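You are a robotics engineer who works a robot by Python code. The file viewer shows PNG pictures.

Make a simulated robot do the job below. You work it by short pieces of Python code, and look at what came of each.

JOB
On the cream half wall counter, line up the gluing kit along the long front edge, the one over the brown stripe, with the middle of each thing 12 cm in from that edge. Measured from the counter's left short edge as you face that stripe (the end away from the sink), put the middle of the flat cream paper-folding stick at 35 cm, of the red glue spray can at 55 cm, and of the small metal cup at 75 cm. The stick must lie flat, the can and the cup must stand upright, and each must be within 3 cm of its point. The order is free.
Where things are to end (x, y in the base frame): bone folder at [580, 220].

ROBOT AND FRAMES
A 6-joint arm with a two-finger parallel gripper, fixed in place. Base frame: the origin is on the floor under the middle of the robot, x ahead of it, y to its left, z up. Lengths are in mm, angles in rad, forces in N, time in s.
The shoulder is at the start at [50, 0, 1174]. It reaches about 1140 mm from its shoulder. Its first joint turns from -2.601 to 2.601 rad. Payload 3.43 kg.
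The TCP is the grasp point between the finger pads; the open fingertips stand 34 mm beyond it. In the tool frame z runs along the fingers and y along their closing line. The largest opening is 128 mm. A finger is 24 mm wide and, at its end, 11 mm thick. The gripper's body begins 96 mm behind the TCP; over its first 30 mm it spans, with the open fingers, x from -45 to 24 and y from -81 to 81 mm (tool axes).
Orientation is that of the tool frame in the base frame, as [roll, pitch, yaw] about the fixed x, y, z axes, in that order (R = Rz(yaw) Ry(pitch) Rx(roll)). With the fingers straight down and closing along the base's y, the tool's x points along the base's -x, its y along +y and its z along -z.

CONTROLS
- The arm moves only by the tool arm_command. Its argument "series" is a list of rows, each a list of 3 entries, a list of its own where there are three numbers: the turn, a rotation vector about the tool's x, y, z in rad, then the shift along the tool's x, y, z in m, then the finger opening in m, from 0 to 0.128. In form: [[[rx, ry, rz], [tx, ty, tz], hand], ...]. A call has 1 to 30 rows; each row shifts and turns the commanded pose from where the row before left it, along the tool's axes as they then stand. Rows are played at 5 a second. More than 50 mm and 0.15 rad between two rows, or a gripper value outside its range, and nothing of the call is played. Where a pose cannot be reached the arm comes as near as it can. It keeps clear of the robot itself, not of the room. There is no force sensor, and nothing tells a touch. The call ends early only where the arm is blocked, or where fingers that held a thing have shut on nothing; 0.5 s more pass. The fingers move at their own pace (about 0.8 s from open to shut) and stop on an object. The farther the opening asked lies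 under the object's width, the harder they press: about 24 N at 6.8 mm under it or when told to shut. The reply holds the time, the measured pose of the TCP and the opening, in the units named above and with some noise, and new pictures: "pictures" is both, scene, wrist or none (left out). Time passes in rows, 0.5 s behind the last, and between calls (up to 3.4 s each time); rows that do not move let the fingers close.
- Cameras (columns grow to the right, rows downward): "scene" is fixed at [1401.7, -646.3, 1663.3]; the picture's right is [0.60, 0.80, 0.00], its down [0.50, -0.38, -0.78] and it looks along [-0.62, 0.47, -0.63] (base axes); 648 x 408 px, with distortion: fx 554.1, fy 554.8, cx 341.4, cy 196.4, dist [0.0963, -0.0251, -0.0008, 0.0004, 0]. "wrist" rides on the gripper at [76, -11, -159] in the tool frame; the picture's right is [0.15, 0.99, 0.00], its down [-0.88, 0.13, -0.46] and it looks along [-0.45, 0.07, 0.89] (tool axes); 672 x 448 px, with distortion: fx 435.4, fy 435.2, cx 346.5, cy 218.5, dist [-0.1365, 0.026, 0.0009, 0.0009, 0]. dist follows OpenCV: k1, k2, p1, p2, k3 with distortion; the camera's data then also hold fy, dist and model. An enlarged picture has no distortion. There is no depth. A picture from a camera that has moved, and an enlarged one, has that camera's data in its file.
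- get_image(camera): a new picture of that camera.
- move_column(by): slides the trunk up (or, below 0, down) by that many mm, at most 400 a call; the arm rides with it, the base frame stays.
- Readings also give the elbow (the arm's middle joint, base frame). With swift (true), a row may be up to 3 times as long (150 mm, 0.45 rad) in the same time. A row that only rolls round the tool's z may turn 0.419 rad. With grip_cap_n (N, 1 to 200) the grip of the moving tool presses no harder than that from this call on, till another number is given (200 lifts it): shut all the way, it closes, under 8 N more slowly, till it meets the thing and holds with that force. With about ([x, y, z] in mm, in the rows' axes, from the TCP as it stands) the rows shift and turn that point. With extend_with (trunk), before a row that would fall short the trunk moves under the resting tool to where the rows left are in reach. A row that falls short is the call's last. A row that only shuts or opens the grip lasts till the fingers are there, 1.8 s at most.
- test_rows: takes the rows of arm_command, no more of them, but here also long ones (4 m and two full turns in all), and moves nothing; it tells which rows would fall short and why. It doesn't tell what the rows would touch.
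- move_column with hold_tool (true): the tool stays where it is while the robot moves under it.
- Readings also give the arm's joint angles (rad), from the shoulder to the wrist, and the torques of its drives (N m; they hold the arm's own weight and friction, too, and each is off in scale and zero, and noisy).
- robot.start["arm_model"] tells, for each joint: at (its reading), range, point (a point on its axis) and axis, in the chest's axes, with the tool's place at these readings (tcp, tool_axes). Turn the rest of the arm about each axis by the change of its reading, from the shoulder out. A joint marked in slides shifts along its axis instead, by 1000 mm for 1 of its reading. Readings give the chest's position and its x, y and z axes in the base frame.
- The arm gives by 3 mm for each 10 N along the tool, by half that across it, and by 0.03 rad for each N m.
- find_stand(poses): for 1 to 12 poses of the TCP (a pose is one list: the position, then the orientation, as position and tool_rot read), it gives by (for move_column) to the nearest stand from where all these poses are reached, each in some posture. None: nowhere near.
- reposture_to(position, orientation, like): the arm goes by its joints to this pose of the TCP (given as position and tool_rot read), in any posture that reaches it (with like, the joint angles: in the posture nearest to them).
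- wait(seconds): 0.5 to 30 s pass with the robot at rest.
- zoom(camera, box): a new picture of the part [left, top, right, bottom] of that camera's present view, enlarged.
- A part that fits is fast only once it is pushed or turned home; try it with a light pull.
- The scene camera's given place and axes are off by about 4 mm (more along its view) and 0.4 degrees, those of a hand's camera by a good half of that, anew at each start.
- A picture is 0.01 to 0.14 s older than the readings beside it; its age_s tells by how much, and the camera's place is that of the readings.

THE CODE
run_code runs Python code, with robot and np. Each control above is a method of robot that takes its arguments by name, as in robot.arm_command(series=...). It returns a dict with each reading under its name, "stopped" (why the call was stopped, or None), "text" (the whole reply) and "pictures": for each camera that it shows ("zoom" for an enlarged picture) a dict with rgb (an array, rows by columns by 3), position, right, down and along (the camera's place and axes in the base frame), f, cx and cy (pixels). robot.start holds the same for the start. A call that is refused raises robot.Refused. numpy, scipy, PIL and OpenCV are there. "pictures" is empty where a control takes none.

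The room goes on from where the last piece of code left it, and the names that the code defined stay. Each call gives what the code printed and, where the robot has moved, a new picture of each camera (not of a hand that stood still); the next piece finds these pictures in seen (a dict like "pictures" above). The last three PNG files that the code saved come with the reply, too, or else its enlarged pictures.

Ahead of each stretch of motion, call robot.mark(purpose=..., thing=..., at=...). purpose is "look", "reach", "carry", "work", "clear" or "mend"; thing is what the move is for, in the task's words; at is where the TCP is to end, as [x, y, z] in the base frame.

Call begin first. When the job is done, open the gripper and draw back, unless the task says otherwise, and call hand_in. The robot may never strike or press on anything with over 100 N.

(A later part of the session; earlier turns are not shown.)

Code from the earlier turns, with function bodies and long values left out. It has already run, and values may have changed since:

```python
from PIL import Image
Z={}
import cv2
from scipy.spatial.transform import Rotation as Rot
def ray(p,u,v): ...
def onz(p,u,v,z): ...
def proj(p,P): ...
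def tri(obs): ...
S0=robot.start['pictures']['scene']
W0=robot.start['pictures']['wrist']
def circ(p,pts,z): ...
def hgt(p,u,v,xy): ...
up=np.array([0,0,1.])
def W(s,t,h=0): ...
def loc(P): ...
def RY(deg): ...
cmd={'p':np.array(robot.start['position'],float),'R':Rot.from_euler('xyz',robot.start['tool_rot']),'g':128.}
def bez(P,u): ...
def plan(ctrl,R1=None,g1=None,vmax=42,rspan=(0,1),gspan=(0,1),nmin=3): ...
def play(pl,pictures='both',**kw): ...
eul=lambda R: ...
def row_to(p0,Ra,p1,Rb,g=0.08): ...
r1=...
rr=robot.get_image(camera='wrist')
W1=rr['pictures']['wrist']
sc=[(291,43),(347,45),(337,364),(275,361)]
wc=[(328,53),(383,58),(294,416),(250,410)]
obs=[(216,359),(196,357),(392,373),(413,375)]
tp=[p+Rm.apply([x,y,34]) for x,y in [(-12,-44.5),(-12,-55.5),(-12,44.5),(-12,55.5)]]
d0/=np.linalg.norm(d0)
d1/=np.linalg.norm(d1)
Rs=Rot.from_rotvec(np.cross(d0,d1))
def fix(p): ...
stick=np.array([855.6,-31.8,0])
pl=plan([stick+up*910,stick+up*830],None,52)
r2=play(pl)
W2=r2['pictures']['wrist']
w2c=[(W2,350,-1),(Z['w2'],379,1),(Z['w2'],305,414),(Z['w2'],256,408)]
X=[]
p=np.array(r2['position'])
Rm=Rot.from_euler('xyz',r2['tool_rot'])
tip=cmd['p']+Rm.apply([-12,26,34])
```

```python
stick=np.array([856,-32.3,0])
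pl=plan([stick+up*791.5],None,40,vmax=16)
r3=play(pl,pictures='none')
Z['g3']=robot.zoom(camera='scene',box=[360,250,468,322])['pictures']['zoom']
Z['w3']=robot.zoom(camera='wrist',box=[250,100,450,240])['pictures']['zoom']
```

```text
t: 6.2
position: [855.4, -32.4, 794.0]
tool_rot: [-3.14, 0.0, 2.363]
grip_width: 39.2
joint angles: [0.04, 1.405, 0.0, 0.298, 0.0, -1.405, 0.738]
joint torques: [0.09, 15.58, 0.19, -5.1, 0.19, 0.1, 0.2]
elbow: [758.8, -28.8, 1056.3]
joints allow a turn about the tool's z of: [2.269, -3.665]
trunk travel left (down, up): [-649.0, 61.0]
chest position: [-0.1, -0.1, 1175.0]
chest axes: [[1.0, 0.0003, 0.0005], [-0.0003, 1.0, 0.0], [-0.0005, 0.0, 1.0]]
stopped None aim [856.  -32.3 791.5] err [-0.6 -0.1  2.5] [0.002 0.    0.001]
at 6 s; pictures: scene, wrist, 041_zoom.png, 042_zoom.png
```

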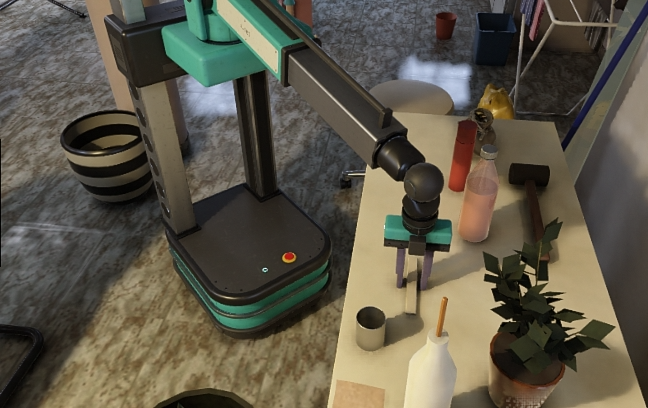

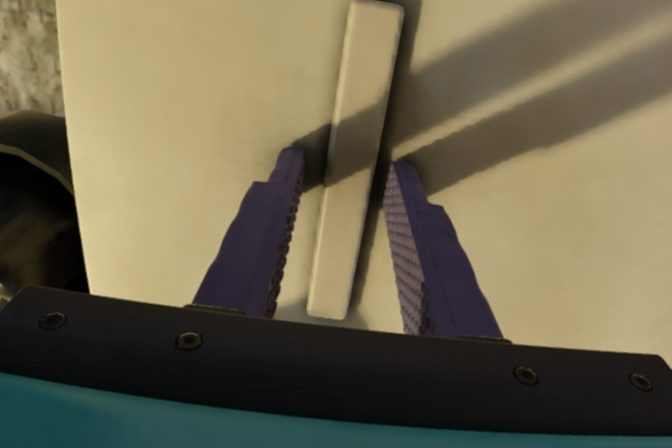

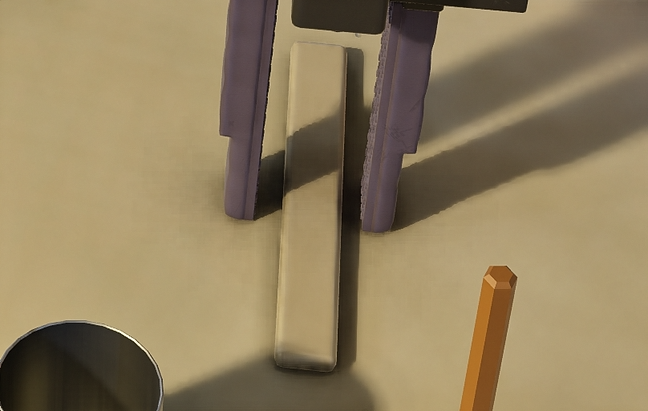

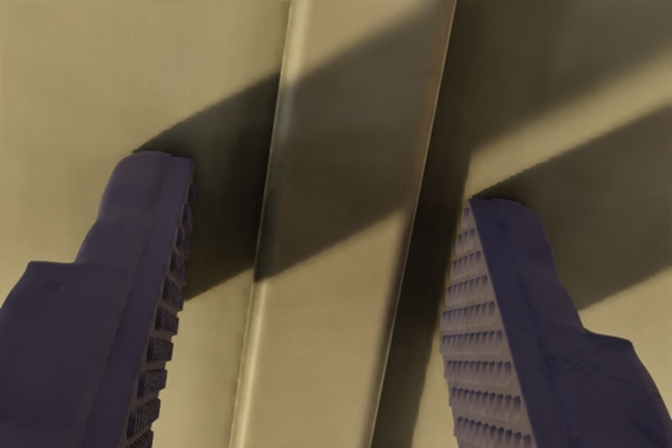

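```python
def grip(g,dz=0,**kw):
    q=cmd['p']+up*dz
    pl={'rows':[[[0,0,0],(cmd['R'].inv().apply(up*dz)/1000).tolist(),g/1000]]+([[[0,0,0],[0,0,0],g/1000]] if dz else []),'poses':[(q,cmd['R'])],'g':g}
    return play(pl,**kw)
r4=grip(10,dz=2,pictures='none')
H=759.5
C=onz(fix(Z['c']),70.5,125,H); F=onz(fix(Z['a']),146,408,H)
e=(F-C)/np.linalg.norm(F-C); n=np.array([-e[1],e[0],0]); yaw2=np.degrees(np.arctan2(e[1],e[0]))
print(C,yaw2,loc([580,220]),[W(s,120) for s in (350,550,750)])
print([loc(onz(W1,u,v,H)) for u,v in [(265.5,2),(255,130),(246,310)]],[loc(onz(W2,u,v,H)) for u,v in [(98.5,2),(103,120),(121,295)]])
cupb=circ(fix(Z['cup']),[(153,305),(175,345),(205,363),(240,369),(280,361),(308,340),(324,312)],H);print('cup',cupb,loc(cupb),hgt(fix(Z['cup']),246,169,cupb))
canb=circ(fix(Z['can']),[(190,350),(200,366),(215,374),(235,376),(255,372)],H);print('can',canb,loc(canb),hgt(fix(Z['can']),274,86,canb))
botb=circ(fix(Z['b']),[(248,338),(260,358),(285,367),(310,361),(321,348)],H);print('bottle',botb,loc(botb),hgt(fix(Z['b']),325,142,botb))
# width of the gripper's body from the scene picture
for u,v in [(182,125),(462,145),(181,165),(456,186)]: print(loc(onz(fix(Z['g1']),u,v,951+(122 if v<150 else 96)))-loc(r1['position']))
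print(loc(cmd['p']))
```

```text
t: 6.7
position: [855.5, -32.4, 794.4]
tool_rot: [-3.14, 0.0, 2.363]
grip_width: 20.9
joint angles: [0.04, 1.407, 0.0, 0.297, 0.0, -1.405, 0.738]
joint torques: [0.33, 16.69, 0.3, -5.7, 0.18, -0.04, 0.16]
elbow: [755.8, -29.7, 1057.9]
joints allow a turn about the tool's z of: [2.269, -3.665]
trunk travel left (down, up): [-649.0, 61.0]
chest position: [0.0, -0.1, 1175.0]
chest axes: [[1.0, 0.0003, 0.0004], [-0.0003, 1.0, 0.0], [-0.0004, 0.0, 1.0]]
stopped None aim [856.  -32.3 793.5] err [-0.5 -0.1  0.9] [0.002 0.    0.001]
[249.948 379.142 759.5  ] -44.95428108458777 [346.  120.6] [array([582.418, 216.772, 759.5  ]), array([723.952,  75.464, 759.5  ]), array([865.486, -65.845, 759.5  ])]
[array([624.5,  -2.2]), array([724.3,  -2.2]), array([913.3,  -0.6])] [array([657.7,  -0.4]), array([719.8,  -0.9]), array([841. ,  -0.3])]
cup [ 907.697 -192.774   28.135] [869.6  60. ] [ 907.848 -192.61   824.47 ]
can [676.442 297.974  22.592] [359.2 243.9] [676.57  298.073 949.18 ]
bottle [819.017 198.959  35.286] [530.  274.6] [818.746 198.772 997.739]
[ 24.7 -64.2]
[22.8 65.2]
[ 21.  -64.6]
[19.8 65. ]
[719.6 137. ]
at 7 s; pictures: scene, wrist
```

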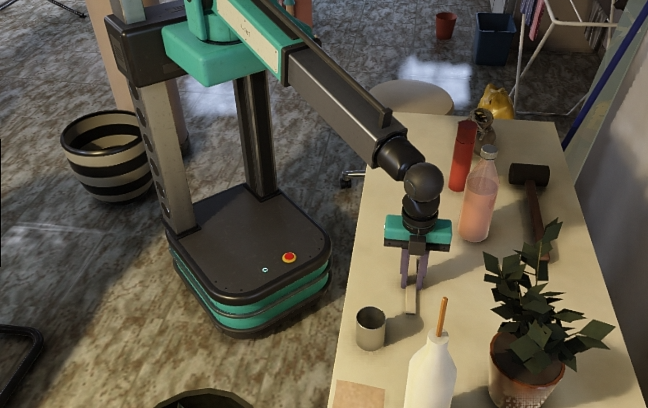

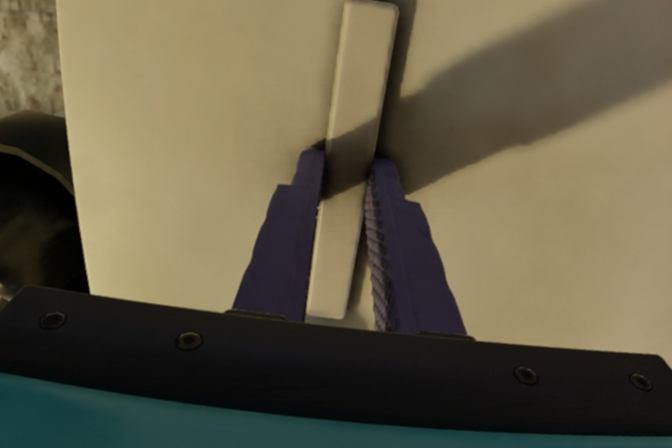

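```python
T1=np.array([581,218.5,0])
robot.mark(purpose='carry',thing='flat cream paper-folding stick',at=[581,218.5,794.5])
pl=plan([stick+up*860,stick+up*860-10*n,T1+up*860-10*n,T1+up*850,T1+up*794.5],RY(yaw2),None,vmax=42)
print(len(pl['rows']))
r5=play(pl,pictures='none')
Z['g5']=robot.zoom(camera='scene',box=[365,140,485,225])['pictures']['zoom']
```

```text
14
t: 10.0
position: [579.2, 220.6, 794.8]
tool_rot: [-3.14, -0.002, 2.355]
grip_width: 20.9
joint angles: [-0.394, 1.342, 0.0, 0.07, 0.0, -1.344, 1.182]
joint torques: [-0.24, 12.98, 0.21, -7.85, 0.07, 0.01, 0.26]
elbow: [489.4, 182.8, 1065.5]
joints allow a turn about the tool's z of: [1.745, -4.189]
trunk travel left (down, up): [-649.0, 61.0]
chest position: [0.2, -0.1, 1175.0]
chest axes: [[1.0, 0.0003, 0.0001], [-0.0003, 1.0, 0.0], [-0.0001, 0.0, 1.0]]
stopped None aim [581.  218.5 794.5] err [-1.8  2.1  0.3] [0.002 0.002 0.002]
at 10 s; pictures: scene, wrist, 047_zoom.png
```

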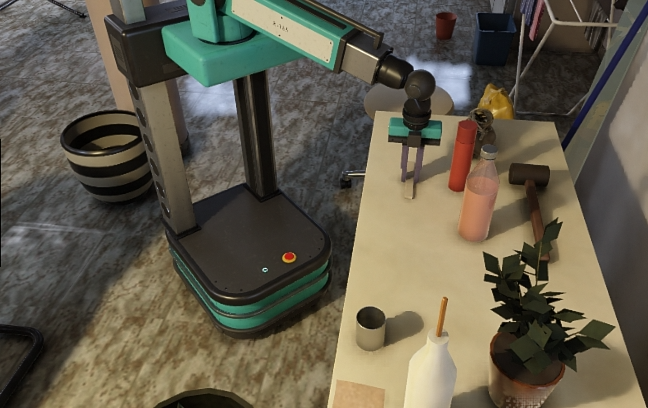

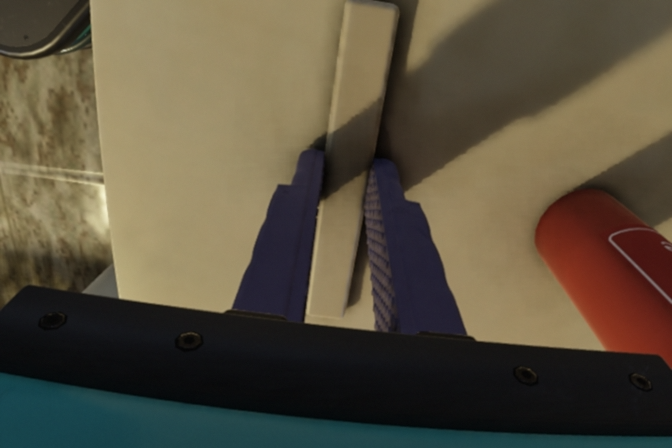

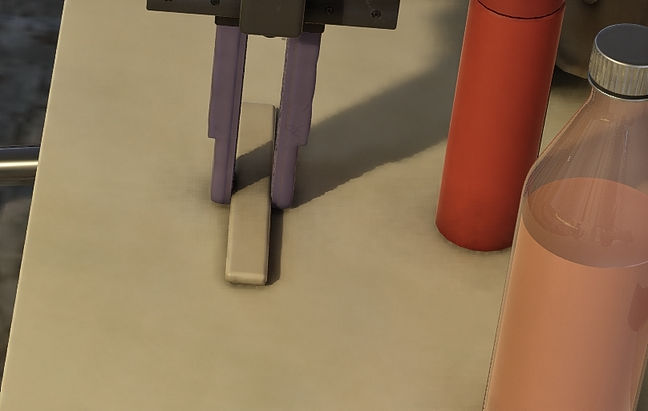

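```python
W5=seen['wrist']
print([loc(onz(W5,u,v,H)) for u,v in [(90,2),(100,150),(118,295)]])
cw=circ(W5,[(536,240),(541,217),(555,201),(575,190),(595,188),(610,194)],H);print(cw,loc(cw))
robot.mark(purpose='clear',thing='flat cream paper-folding stick',at=[581,218.5,794.5])
grip(42,pictures='none')
can=np.array([*canb[:2],0])
pl=plan([T1+up*1000,T1+up*1040,T1+up*1060+20*n,can+up*1045-20*n,can+up*1010],None,85,vmax=45,gspan=(0.15,0.8))
for q,_ in pl['poses']: print(loc(q),round(q[2]-34-949))
ok=all((loc(q)[1]+60<205) or (q[2]-34>949+20) for q,_ in pl['poses']) and np.linalg.norm(cw[:2]-canb[:2])<8
print(ok)
if ok:
    robot.mark(purpose='reach',thing='red glue spray can',at=[676,298,890])
    r6=play(pl);W6=r6['pictures']['wrist']
    Z['g6']=robot.zoom(camera='scene',box=[400,70,540,200])['pictures']['zoom']
```

```text
[array([279.9,  -2.4]), array([347.8,  -2.4]), array([435.9,  -2. ])]
[674.352 300.495  23.696] [355.9 244.2]
t: 10.7
position: [579.0, 220.6, 794.6]
tool_rot: [-3.14, 0.0, 2.355]
grip_width: 41.7
joint angles: [-0.394, 1.342, 0.0, 0.07, 0.0, -1.342, 1.182]
joint torques: [0.27, 13.32, 0.2, -7.35, 0.18, -0.13, 0.17]
elbow: [489.4, 182.8, 1065.5]
joints allow a turn about the tool's z of: [1.745, -4.189]
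trunk travel left (down, up): [-649.0, 61.0]
chest position: [0.3, -0.1, 1175.0]
chest axes: [[1.0, 0.0002, 0.0001], [-0.0002, 1.0, 0.0], [-0.0001, 0.0, 1.0]]
stopped None aim [581.  218.5 794.5] err [-2.   2.1  0.1] [0.002 0.    0.002]
[347.8 120.2] -178
[347.8 120.2] -151
[347.8 120.4] -111
[347.8 120.9] -68
[347.9 122.8] -25
[348.3 129. ] 18
[350.4 151.7] 53
[354.5 191. ] 57
[357.6 222.2] 46
[359.  239.4] 33
[359.2 243.9] 27
True
t: 13.3
position: [677.6, 297.2, 1011.9]
tool_rot: [3.141, 0.004, 2.354]
grip_width: 85.2
joint angles: [-0.443, 1.688, 0.0, 0.18, -0.002, -1.688, 1.232]
joint torques: [-0.02, 16.47, 0.17, 1.31, 0.18, 0.08, 0.22]
elbow: [588.4, 258.6, 1243.9]
joints allow a turn about the tool's z of: [1.745, -4.189]
trunk travel left (down, up): [-649.0, 61.0]
chest position: [0.3, -0.0, 1175.0]
chest axes: [[1.0, 0.0002, 0.0001], [-0.0002, 1.0, -0.0001], [-0.0001, 0.0001, 1.0]]
stopped None aim [ 676.442  297.974 1010.   ] err [ 1.158 -0.774  1.9  ] [-0.001 -0.004  0.003]
at 13 s; pictures: scene, wrist, 051_zoom.png
```

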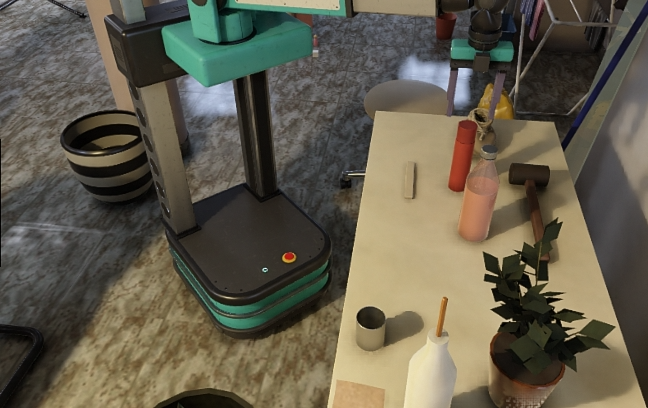

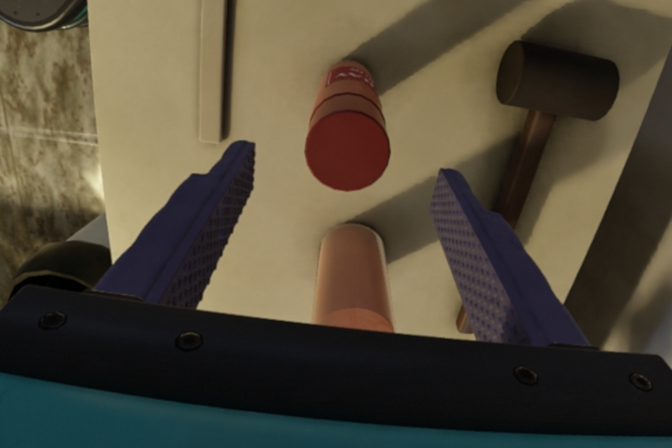

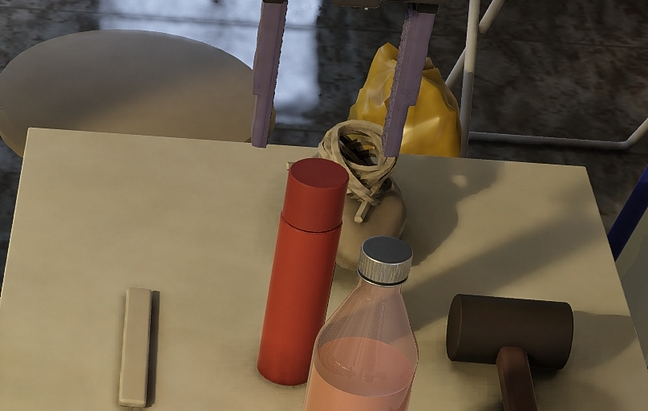

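```python
x,res=tri([(W6,347.5,150.5),(fix(Z['g6']),319,174)]);print(x,res,circ(W6,[(305,149),(347,110),(389,150),(347,190)],x[2]))
print('stick',[loc(onz(fix(Z['g6']),u,v,H+7)) for u,v in [(139,289),(132,402)]],loc(onz(W6,210,141,H+7)))
if np.linalg.norm(x-[676.5,298,949])<7:
    can=np.array([x[0],x[1],0])
    pl=plan([can+up*880],None,68,vmax=36,gspan=(0.5,1))
    play(pl,pictures='none')
    r7=grip(30,pictures='none')
```

```text
[674.284 301.14  945.873] [np.float64(0.09516334926066645), np.float64(0.09516334926054192)] [674.656 300.634  22.433]
stick [array([272.1, 119.4]), array([429.2, 119.2])] [422.9 120.5]
t: 14.8
position: [674.6, 302.7, 881.8]
tool_rot: [-3.138, 0.002, 2.354]
grip_width: 68.4
joint angles: [-0.452, 1.504, 0.0, 0.176, -0.003, -1.506, 1.239]
joint torques: [-0.41, 16.28, 0.09, -3.09, 0.18, -0.06, 0.25]
elbow: [584.6, 259.1, 1132.9]
joints allow a turn about the tool's z of: [1.745, -4.189]
trunk travel left (down, up): [-649.0, 61.0]
chest position: [0.4, -0.1, 1175.0]
chest axes: [[1.0, 0.0002, 0.0], [-0.0002, 1.0, 0.0], [0.0, 0.0, 1.0]]
stopped None aim [674.284 301.14  880.   ] err [0.316 1.56  1.8  ] [ 0.004 -0.002  0.003]
t: 15.5
position: [674.5, 302.7, 881.7]
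tool_rot: [-3.14, 0.002, 2.354]
grip_width: 47.2
joint angles: [-0.452, 1.504, 0.0, 0.176, -0.002, -1.506, 1.239]
joint torques: [0.0, 16.2, 0.19, -3.28, 0.18, 0.08, 0.17]
elbow: [584.6, 259.1, 1132.9]
joints allow a turn about the tool's z of: [1.745, -4.189]
trunk travel left (down, up): [-649.0, 61.0]
chest position: [0.3, -0.1, 1175.0]
chest axes: [[1.0, 0.0001, 0.0001], [-0.0001, 1.0, 0.0], [-0.0001, 0.0, 1.0]]
stopped None aim [674.284 301.14  880.   ] err [0.216 1.56  1.7  ] [ 0.002 -0.002  0.003]
at 16 s; pictures: scene, wrist
```

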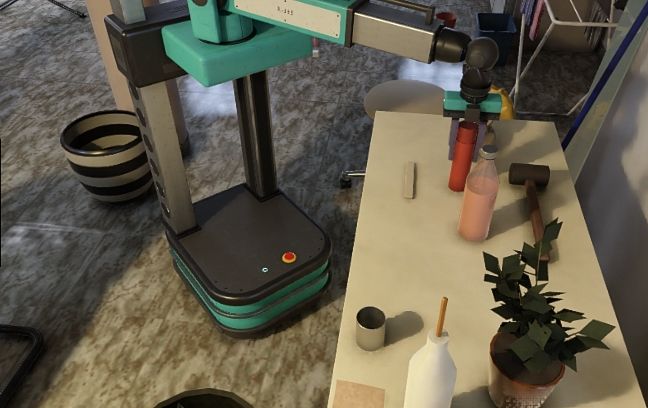

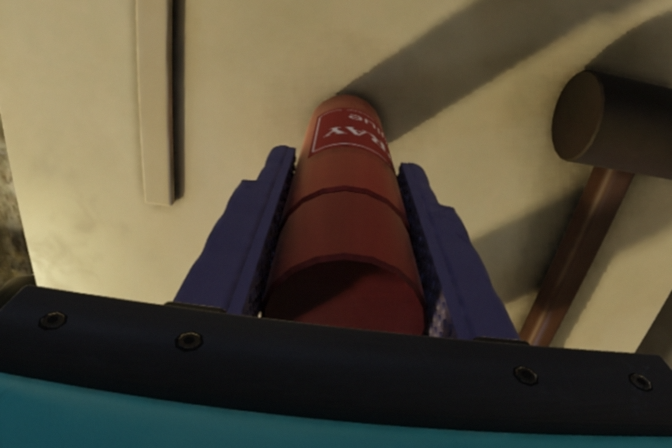

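```python
T2=np.array([722,77,0.])
robot.mark(purpose='carry',thing='red glue spray can',at=[722,77,880])
mid=W(400,120);mid[2]=945
pl=plan([can+up*935,can+up*940,mid,T2+up*940,T2+up*930,T2+up*880],None,None,vmax=32)
print(len(pl['rows']),min(np.linalg.norm(loc(q)+[24,65]-loc(botb)) for q,_ in pl['poses']))
r8=play(pl,pictures='none')
Z['g8']=robot.zoom(camera='scene',box=[350,130,490,250])['pictures']['zoom']
```

```text
13 75.98822277169012
t: 18.4
position: [723.3, 77.1, 882.8]
tool_rot: [3.141, 0.0, 2.356]
grip_width: 47.2
joint angles: [-0.115, 1.503, 0.0, 0.159, 0.0, -1.503, 0.901]
joint torques: [0.49, 15.51, 0.18, -2.87, 0.18, 0.17, 0.17]
elbow: [623.6, 65.2, 1135.6]
joints allow a turn about the tool's z of: [2.094, -3.84]
trunk travel left (down, up): [-649.0, 61.0]
chest position: [0.4, -0.1, 1175.0]
chest axes: [[1.0, 0.0001, 0.0], [-0.0001, 1.0, 0.0], [0.0, 0.0, 1.0]]
stopped None aim [722.  77. 880.] err [1.3 0.1 2.8] [-0.001 -0.     0.001]
at 18 s; pictures: scene, wrist, 057_zoom.png
```

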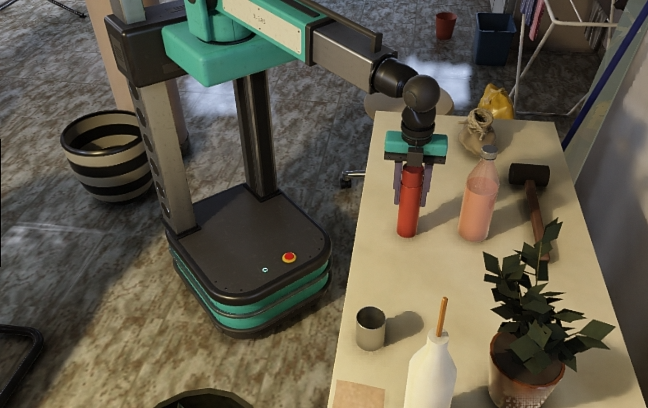

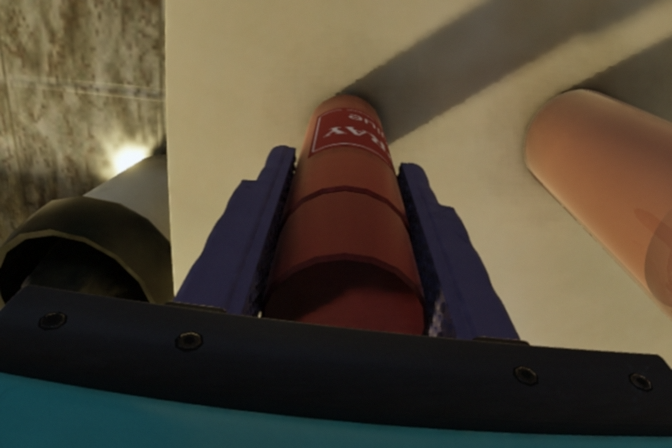

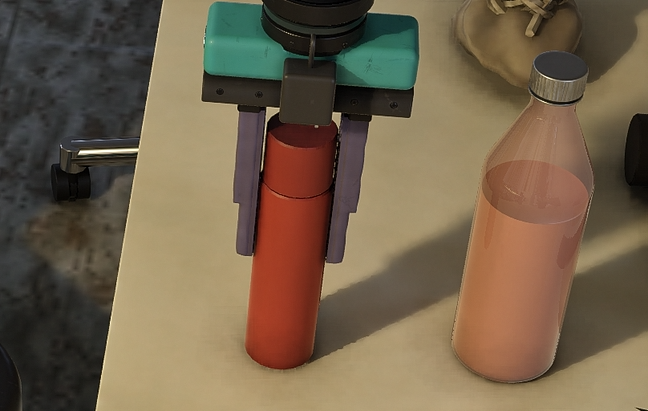

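```python
robot.mark(purpose='clear',thing='red glue spray can',at=[722,77,880])
grip(88,pictures='none')
cup=np.array([*cupb[:2],0])
pl=plan([T2+up*945+15*e,T2+up*965+130*e,cup+up*960-60*e,cup+up*880],None,None,vmax=44)
for q,_ in pl['poses']: print(loc(q),round(q[2]))
ok=all(abs(loc(q)[1]-loc(T2)[1])<5 or loc(q)[0]>595 for q,_ in pl['poses']);print(ok)
if ok:
    robot.mark(purpose='reach',thing='small metal cup',at=[908,-193,803])
    r9=play(pl);W9=r9['pictures']['wrist']
    Z['g9']=robot.zoom(camera='scene',box=[310,230,470,380])['pictures']['zoom']
```

```text
t: 19.2
position: [723.2, 77.1, 882.6]
tool_rot: [3.14, 0.0, 2.356]
grip_width: 87.5
joint angles: [-0.115, 1.503, 0.0, 0.157, 0.0, -1.501, 0.901]
joint torques: [0.03, 15.61, 0.21, -3.33, 0.14, -0.1, 0.2]
elbow: [623.6, 65.2, 1135.6]
joints allow a turn about the tool's z of: [2.094, -3.84]
trunk travel left (down, up): [-649.0, 61.0]
chest position: [0.3, -0.1, 1175.0]
chest axes: [[1.0, 0.0001, 0.0001], [-0.0001, 1.0, 0.0], [-0.0001, 0.0, 1.0]]
stopped None aim [722.  77. 880.] err [1.2 0.1 2.6] [-0.002 -0.     0.001]
[550.3 119.7] 889
[564.5 119.2] 909
[594.9 116.7] 929
[634.  111.1] 942
[674.6 103.4] 948
[715.3  94.2] 948
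[755.4  84.1] 943
[794.2  74.1] 933
[827.6  66. ] 917
[851.8  61.4] 899
[865.4  60.1] 885
[869.6  60. ] 880
True
t: 22.1
position: [908.0, -193.6, 880.2]
tool_rot: [3.141, -0.002, 2.356]
grip_width: 87.5
joint angles: [0.222, 1.517, 0.0, 0.361, 0.002, -1.517, 0.564]
joint torques: [0.1, 20.58, 0.15, -3.16, 0.06, 0.05, 0.22]
elbow: [811.2, -173.2, 1129.4]
joints allow a turn about the tool's z of: [2.443, -3.491]
trunk travel left (down, up): [-649.0, 61.0]
chest position: [0.4, -0.1, 1175.0]
chest axes: [[1.0, 0.0001, 0.0], [-0.0001, 1.0, 0.0], [0.0, 0.0, 1.0]]
stopped None aim [ 907.697 -192.774  880.   ] err [ 0.303 -0.826  0.2  ] [-0.001  0.002  0.001]
at 22 s; pictures: scene, wrist, 061_zoom.png
```

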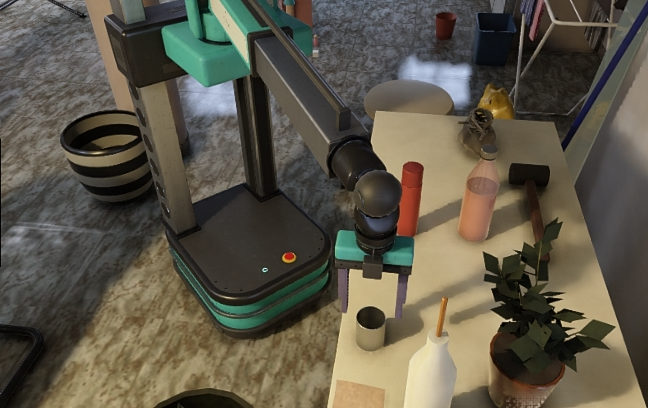

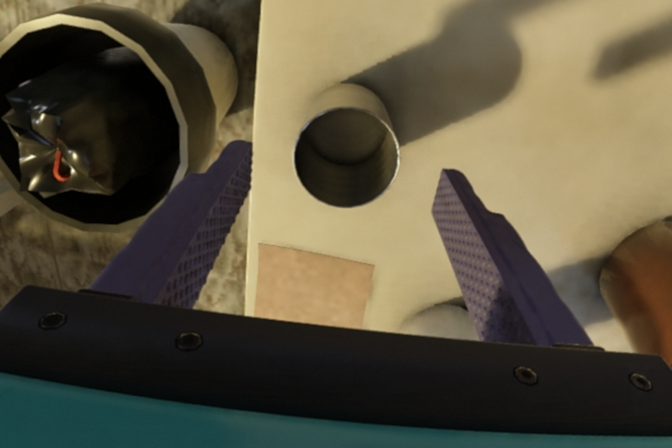

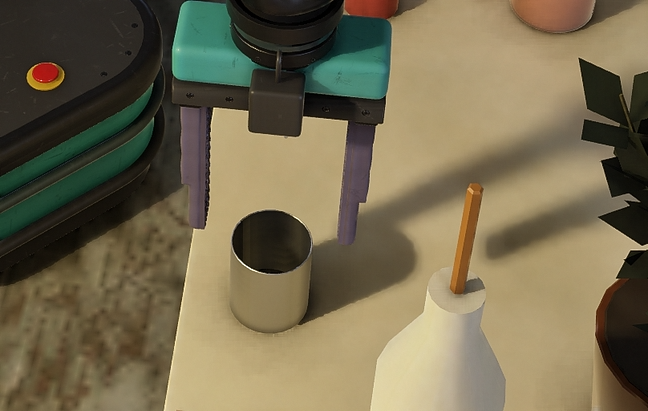

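```python
x,res=tri([(W9,346.5,158),(fix(Z['g9']),272,241)]);print(x,res,circ(W9,[(293,157),(346,107),(400,157),(346,207)],x[2]))
print('white bottle near edge',loc(onz(W9,445,305,H)))
if np.linalg.norm(x[:2]-cup[:2])<6 and loc(onz(W9,445,305,H))[0]>960:
    cup=np.array([x[0],x[1],0])
    pl=plan([cup+up*805],None,76,vmax=28,gspan=(0.5,1))
    play(pl,pictures='none')
    r10=grip(46,pictures='none')
```

```text
[ 907.214 -192.811  824.523] [np.float64(0.7418845495311058), np.float64(0.7418845495311407)] [ 907.339 -193.831   27.623]
white bottle near edge [1003.7  159.7]
t: 23.3
position: [907.8, -194.3, 804.8]
tool_rot: [3.142, -0.002, 2.354]
grip_width: 75.4
joint angles: [0.223, 1.431, 0.0, 0.368, 0.0, -1.431, 0.564]
joint torques: [-0.1, 20.5, 0.28, -5.45, 0.14, -0.06, 0.22]
elbow: [808.6, -171.3, 1063.1]
joints allow a turn about the tool's z of: [2.443, -3.491]
trunk travel left (down, up): [-649.0, 61.0]
chest position: [0.3, -0.1, 1175.0]
chest axes: [[1.0, 0.0001, 0.0001], [-0.0001, 1.0, 0.0], [-0.0001, 0.0, 1.0]]
stopped None aim [ 907.214 -192.811  805.   ] err [ 0.586 -1.489 -0.2  ] [0.    0.002 0.003]
t: 24.3
position: [907.7, -194.3, 804.8]
tool_rot: [3.142, -0.002, 2.354]
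grip_width: 54.0
joint angles: [0.223, 1.431, 0.0, 0.368, 0.0, -1.431, 0.564]
joint torques: [-0.2, 20.21, 0.12, -5.47, 0.21, -0.02, 0.21]
elbow: [808.6, -171.3, 1063.1]
joints allow a turn about the tool's z of: [2.443, -3.491]
trunk travel left (down, up): [-649.0, 61.0]
chest position: [0.4, -0.1, 1175.0]
chest axes: [[1.0, 0.0, 0.0], [0.0, 1.0, 0.0], [0.0, 0.0, 1.0]]
stopped None aim [ 907.214 -192.811  805.   ] err [ 0.486 -1.489 -0.2  ] [0.    0.002 0.003]
at 24 s; pictures: scene, wrist
```

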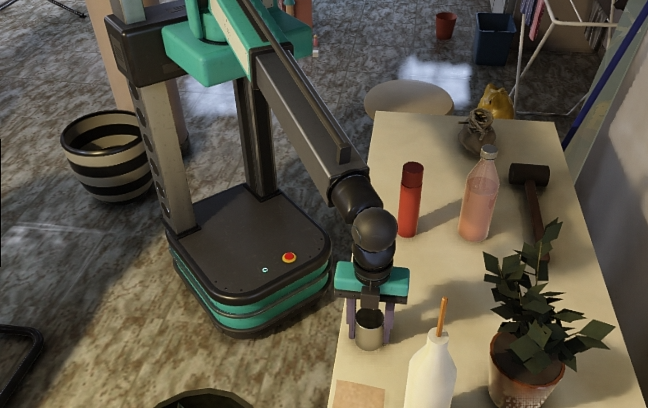

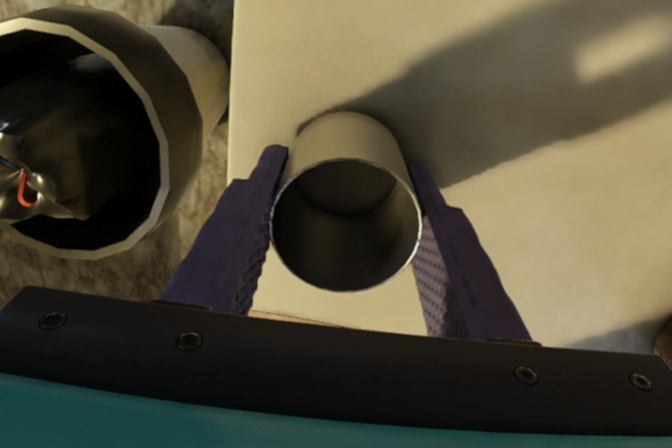

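```python
T3=np.array([864.5,-65,0.])
robot.mark(purpose='carry',thing='small metal cup',at=[864.5,-65,804])
pl=plan([cup+up*855,T3+up*855,T3+up*804],None,None,vmax=28)
r11=play(pl,pictures='none')
Z['g11']=robot.zoom(camera='scene',box=[345,230,475,330])['pictures']['zoom']
```

```text
t: 26.5
position: [865.0, -65.1, 803.2]
tool_rot: [3.142, -0.002, 2.354]
grip_width: 54.0
joint angles: [0.079, 1.421, 0.0, 0.307, 0.002, -1.421, 0.707]
joint torques: [-0.09, 19.1, 0.26, -5.4, 0.16, -0.11, 0.24]
elbow: [765.1, -55.5, 1064.0]
joints allow a turn about the tool's z of: [2.269, -3.665]
trunk travel left (down, up): [-649.0, 61.0]
chest position: [0.4, -0.1, 1175.0]
chest axes: [[1.0, 0.0, 0.0], [0.0, 1.0, 0.0], [0.0, 0.0, 1.0]]
stopped None aim [864.5 -65.  804. ] err [ 0.5 -0.1 -0.8] [0.    0.002 0.003]
at 27 s; pictures: scene, wrist, 067_zoom.png
```

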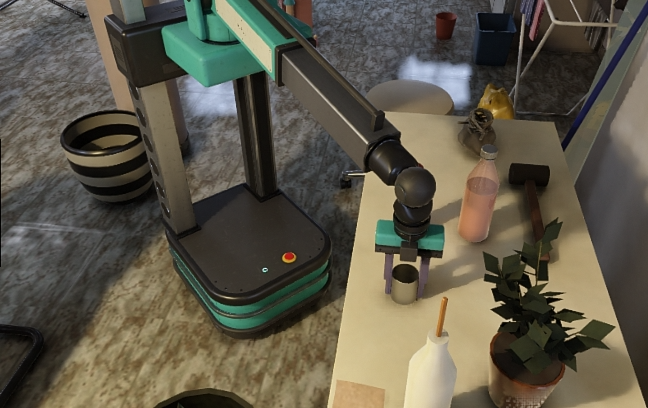

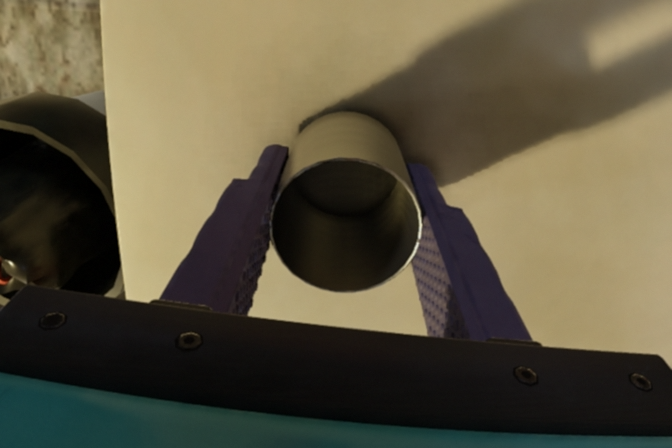

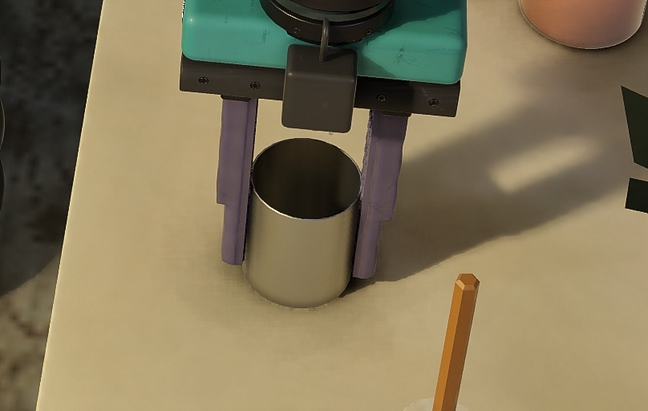

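```python
end=W(750,-40,230)
robot.mark(purpose='clear',thing='small metal cup',at=end.round().tolist())
grip(88,pictures='none')
pl=plan([T3+up*930,T3+up*980,end],None,128,vmax=44,gspan=(0,0.5))
print([(loc(q)[1],round(q[2]-34-825)) for q,_ in pl['poses']])
r12=play(pl)
Z['f1']=robot.zoom(camera='scene',box=[335,105,560,320])['pictures']['zoom']
Z['f2']=robot.zoom(camera='scene',box=[340,205,480,315])['pictures']['zoom']
```

```text
t: 27.5
position: [864.9, -65.1, 803.1]
tool_rot: [3.139, -0.002, 2.356]
grip_width: 88.2
joint angles: [0.079, 1.421, 0.0, 0.307, 0.002, -1.421, 0.707]
joint torques: [0.02, 18.9, 0.16, -5.51, 0.12, -0.05, 0.19]
elbow: [765.1, -55.5, 1064.0]
joints allow a turn about the tool's z of: [2.269, -3.665]
trunk travel left (down, up): [-649.0, 61.0]
chest position: [0.4, -0.1, 1175.0]
chest axes: [[1.0, 0.0, 0.0], [0.0, 1.0, 0.0], [0.0, 0.0, 1.0]]
stopped None aim [864.5 -65.  804. ] err [ 0.4 -0.1 -0.9] [-0.003  0.002  0.001]
[(np.float64(119.9), -43), (np.float64(119.6), -10), (np.float64(116.5), 33), (np.float64(104.0), 75), (np.float64(73.8), 105), (np.float64(33.5), 121), (np.float64(-4.4), 127), (np.float64(-30.6), 130), (np.float64(-40.0), 130)]
t: 29.8
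position: [753.1, -181.3, 991.6]
tool_rot: [3.139, 0.002, 2.354]
grip_width: 127.7
joint angles: [0.253, 1.658, 0.0, 0.208, 0.002, -1.655, 0.534]
joint torques: [-0.56, 16.64, 0.23, -0.01, 0.03, -0.19, 0.27]
elbow: [657.6, -157.2, 1227.5]
joints allow a turn about the tool's z of: [2.443, -3.491]
trunk travel left (down, up): [-649.0, 61.0]
chest position: [0.4, -0.1, 1175.0]
chest axes: [[1.0, 0.0, 0.0], [0.0, 1.0, 0.0], [0.0, 0.0, 1.0]]
stopped None aim [ 752.439 -179.072  989.5  ] err [ 0.661 -2.228  2.1  ] [-0.003 -0.002  0.003]
at 30 s; pictures: scene, wrist, 071_zoom.png, 072_zoom.png
```

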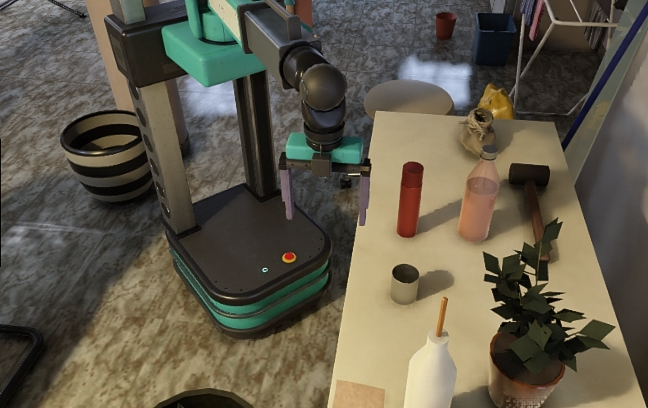

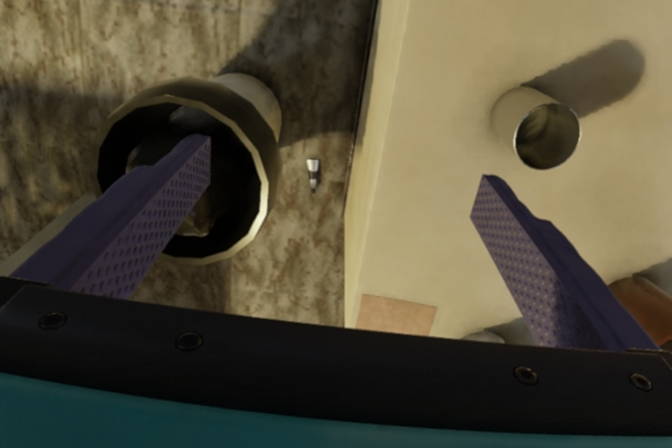

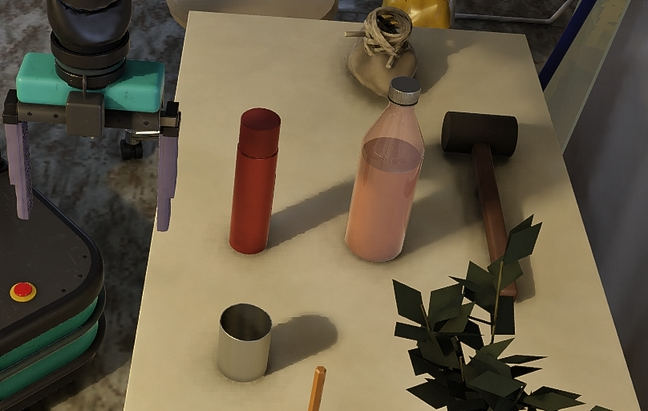

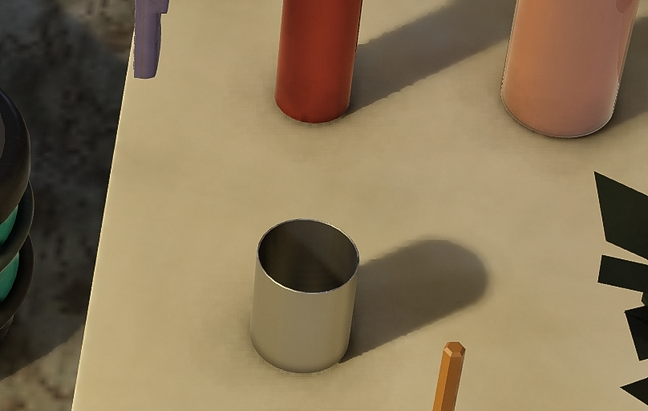

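```python
Wf=r12['pictures']['wrist'];Sf=r12['pictures']['scene']
print('can',loc(onz(fix(Z['f1']),260,119,948)),loc(circ(fix(Z['f2']),[(276,100),(288,117),(312,124),(335,120),(349,104)],H)))
print('cup',loc(onz(fix(Z['f2']),308,255,824.5)),loc(onz(Wf,547,136,824.5)))
print('stick px',proj(fix(Z['f1']),[W(272,120,7),W(429,120,7)]))
fl=onz(Wf,313,174,15);print(fl,[proj(w,fl) for w in (W0,W1,W9,fix(S0))])
d=np.abs(cv2.GaussianBlur(Sf['rgb'],(3,3),0).astype(int)-cv2.GaussianBlur(S0['rgb'],(3,3),0).astype(int))
Image.fromarray(np.clip(d*4,0,255).astype('uint8')).save('diff.png')
Z['fl']=robot.zoom(camera='wrist',box=[255,135,375,215])['pictures']['zoom']
Image.fromarray(Z['fl']['rgb']).save('floor.png')
```

```text
can [548.9 118.5] [550.6 119.8]
cup [747.6 120.3] [746.4 118.5]
stick px [[256.213 108.339]
 [252.218 176.457]]
[ 995.437 -474.898   15.   ] [array([[288.423, 182.283]]), array([[269.405, 196.098]]), array([[275.325, 142.156]]), array([[291.434, 621.369]])]
at 30 s; pictures: diff.png, floor.png
```

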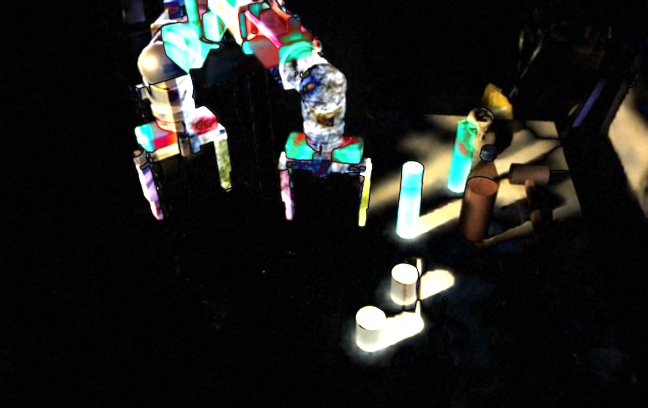

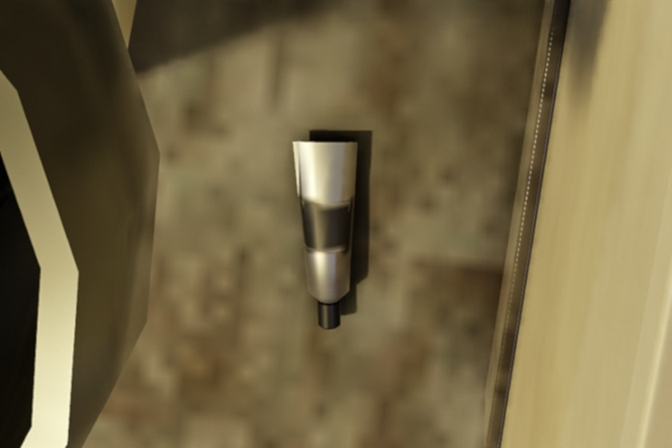

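Request:
hand_in()

```text
Handed in.
```

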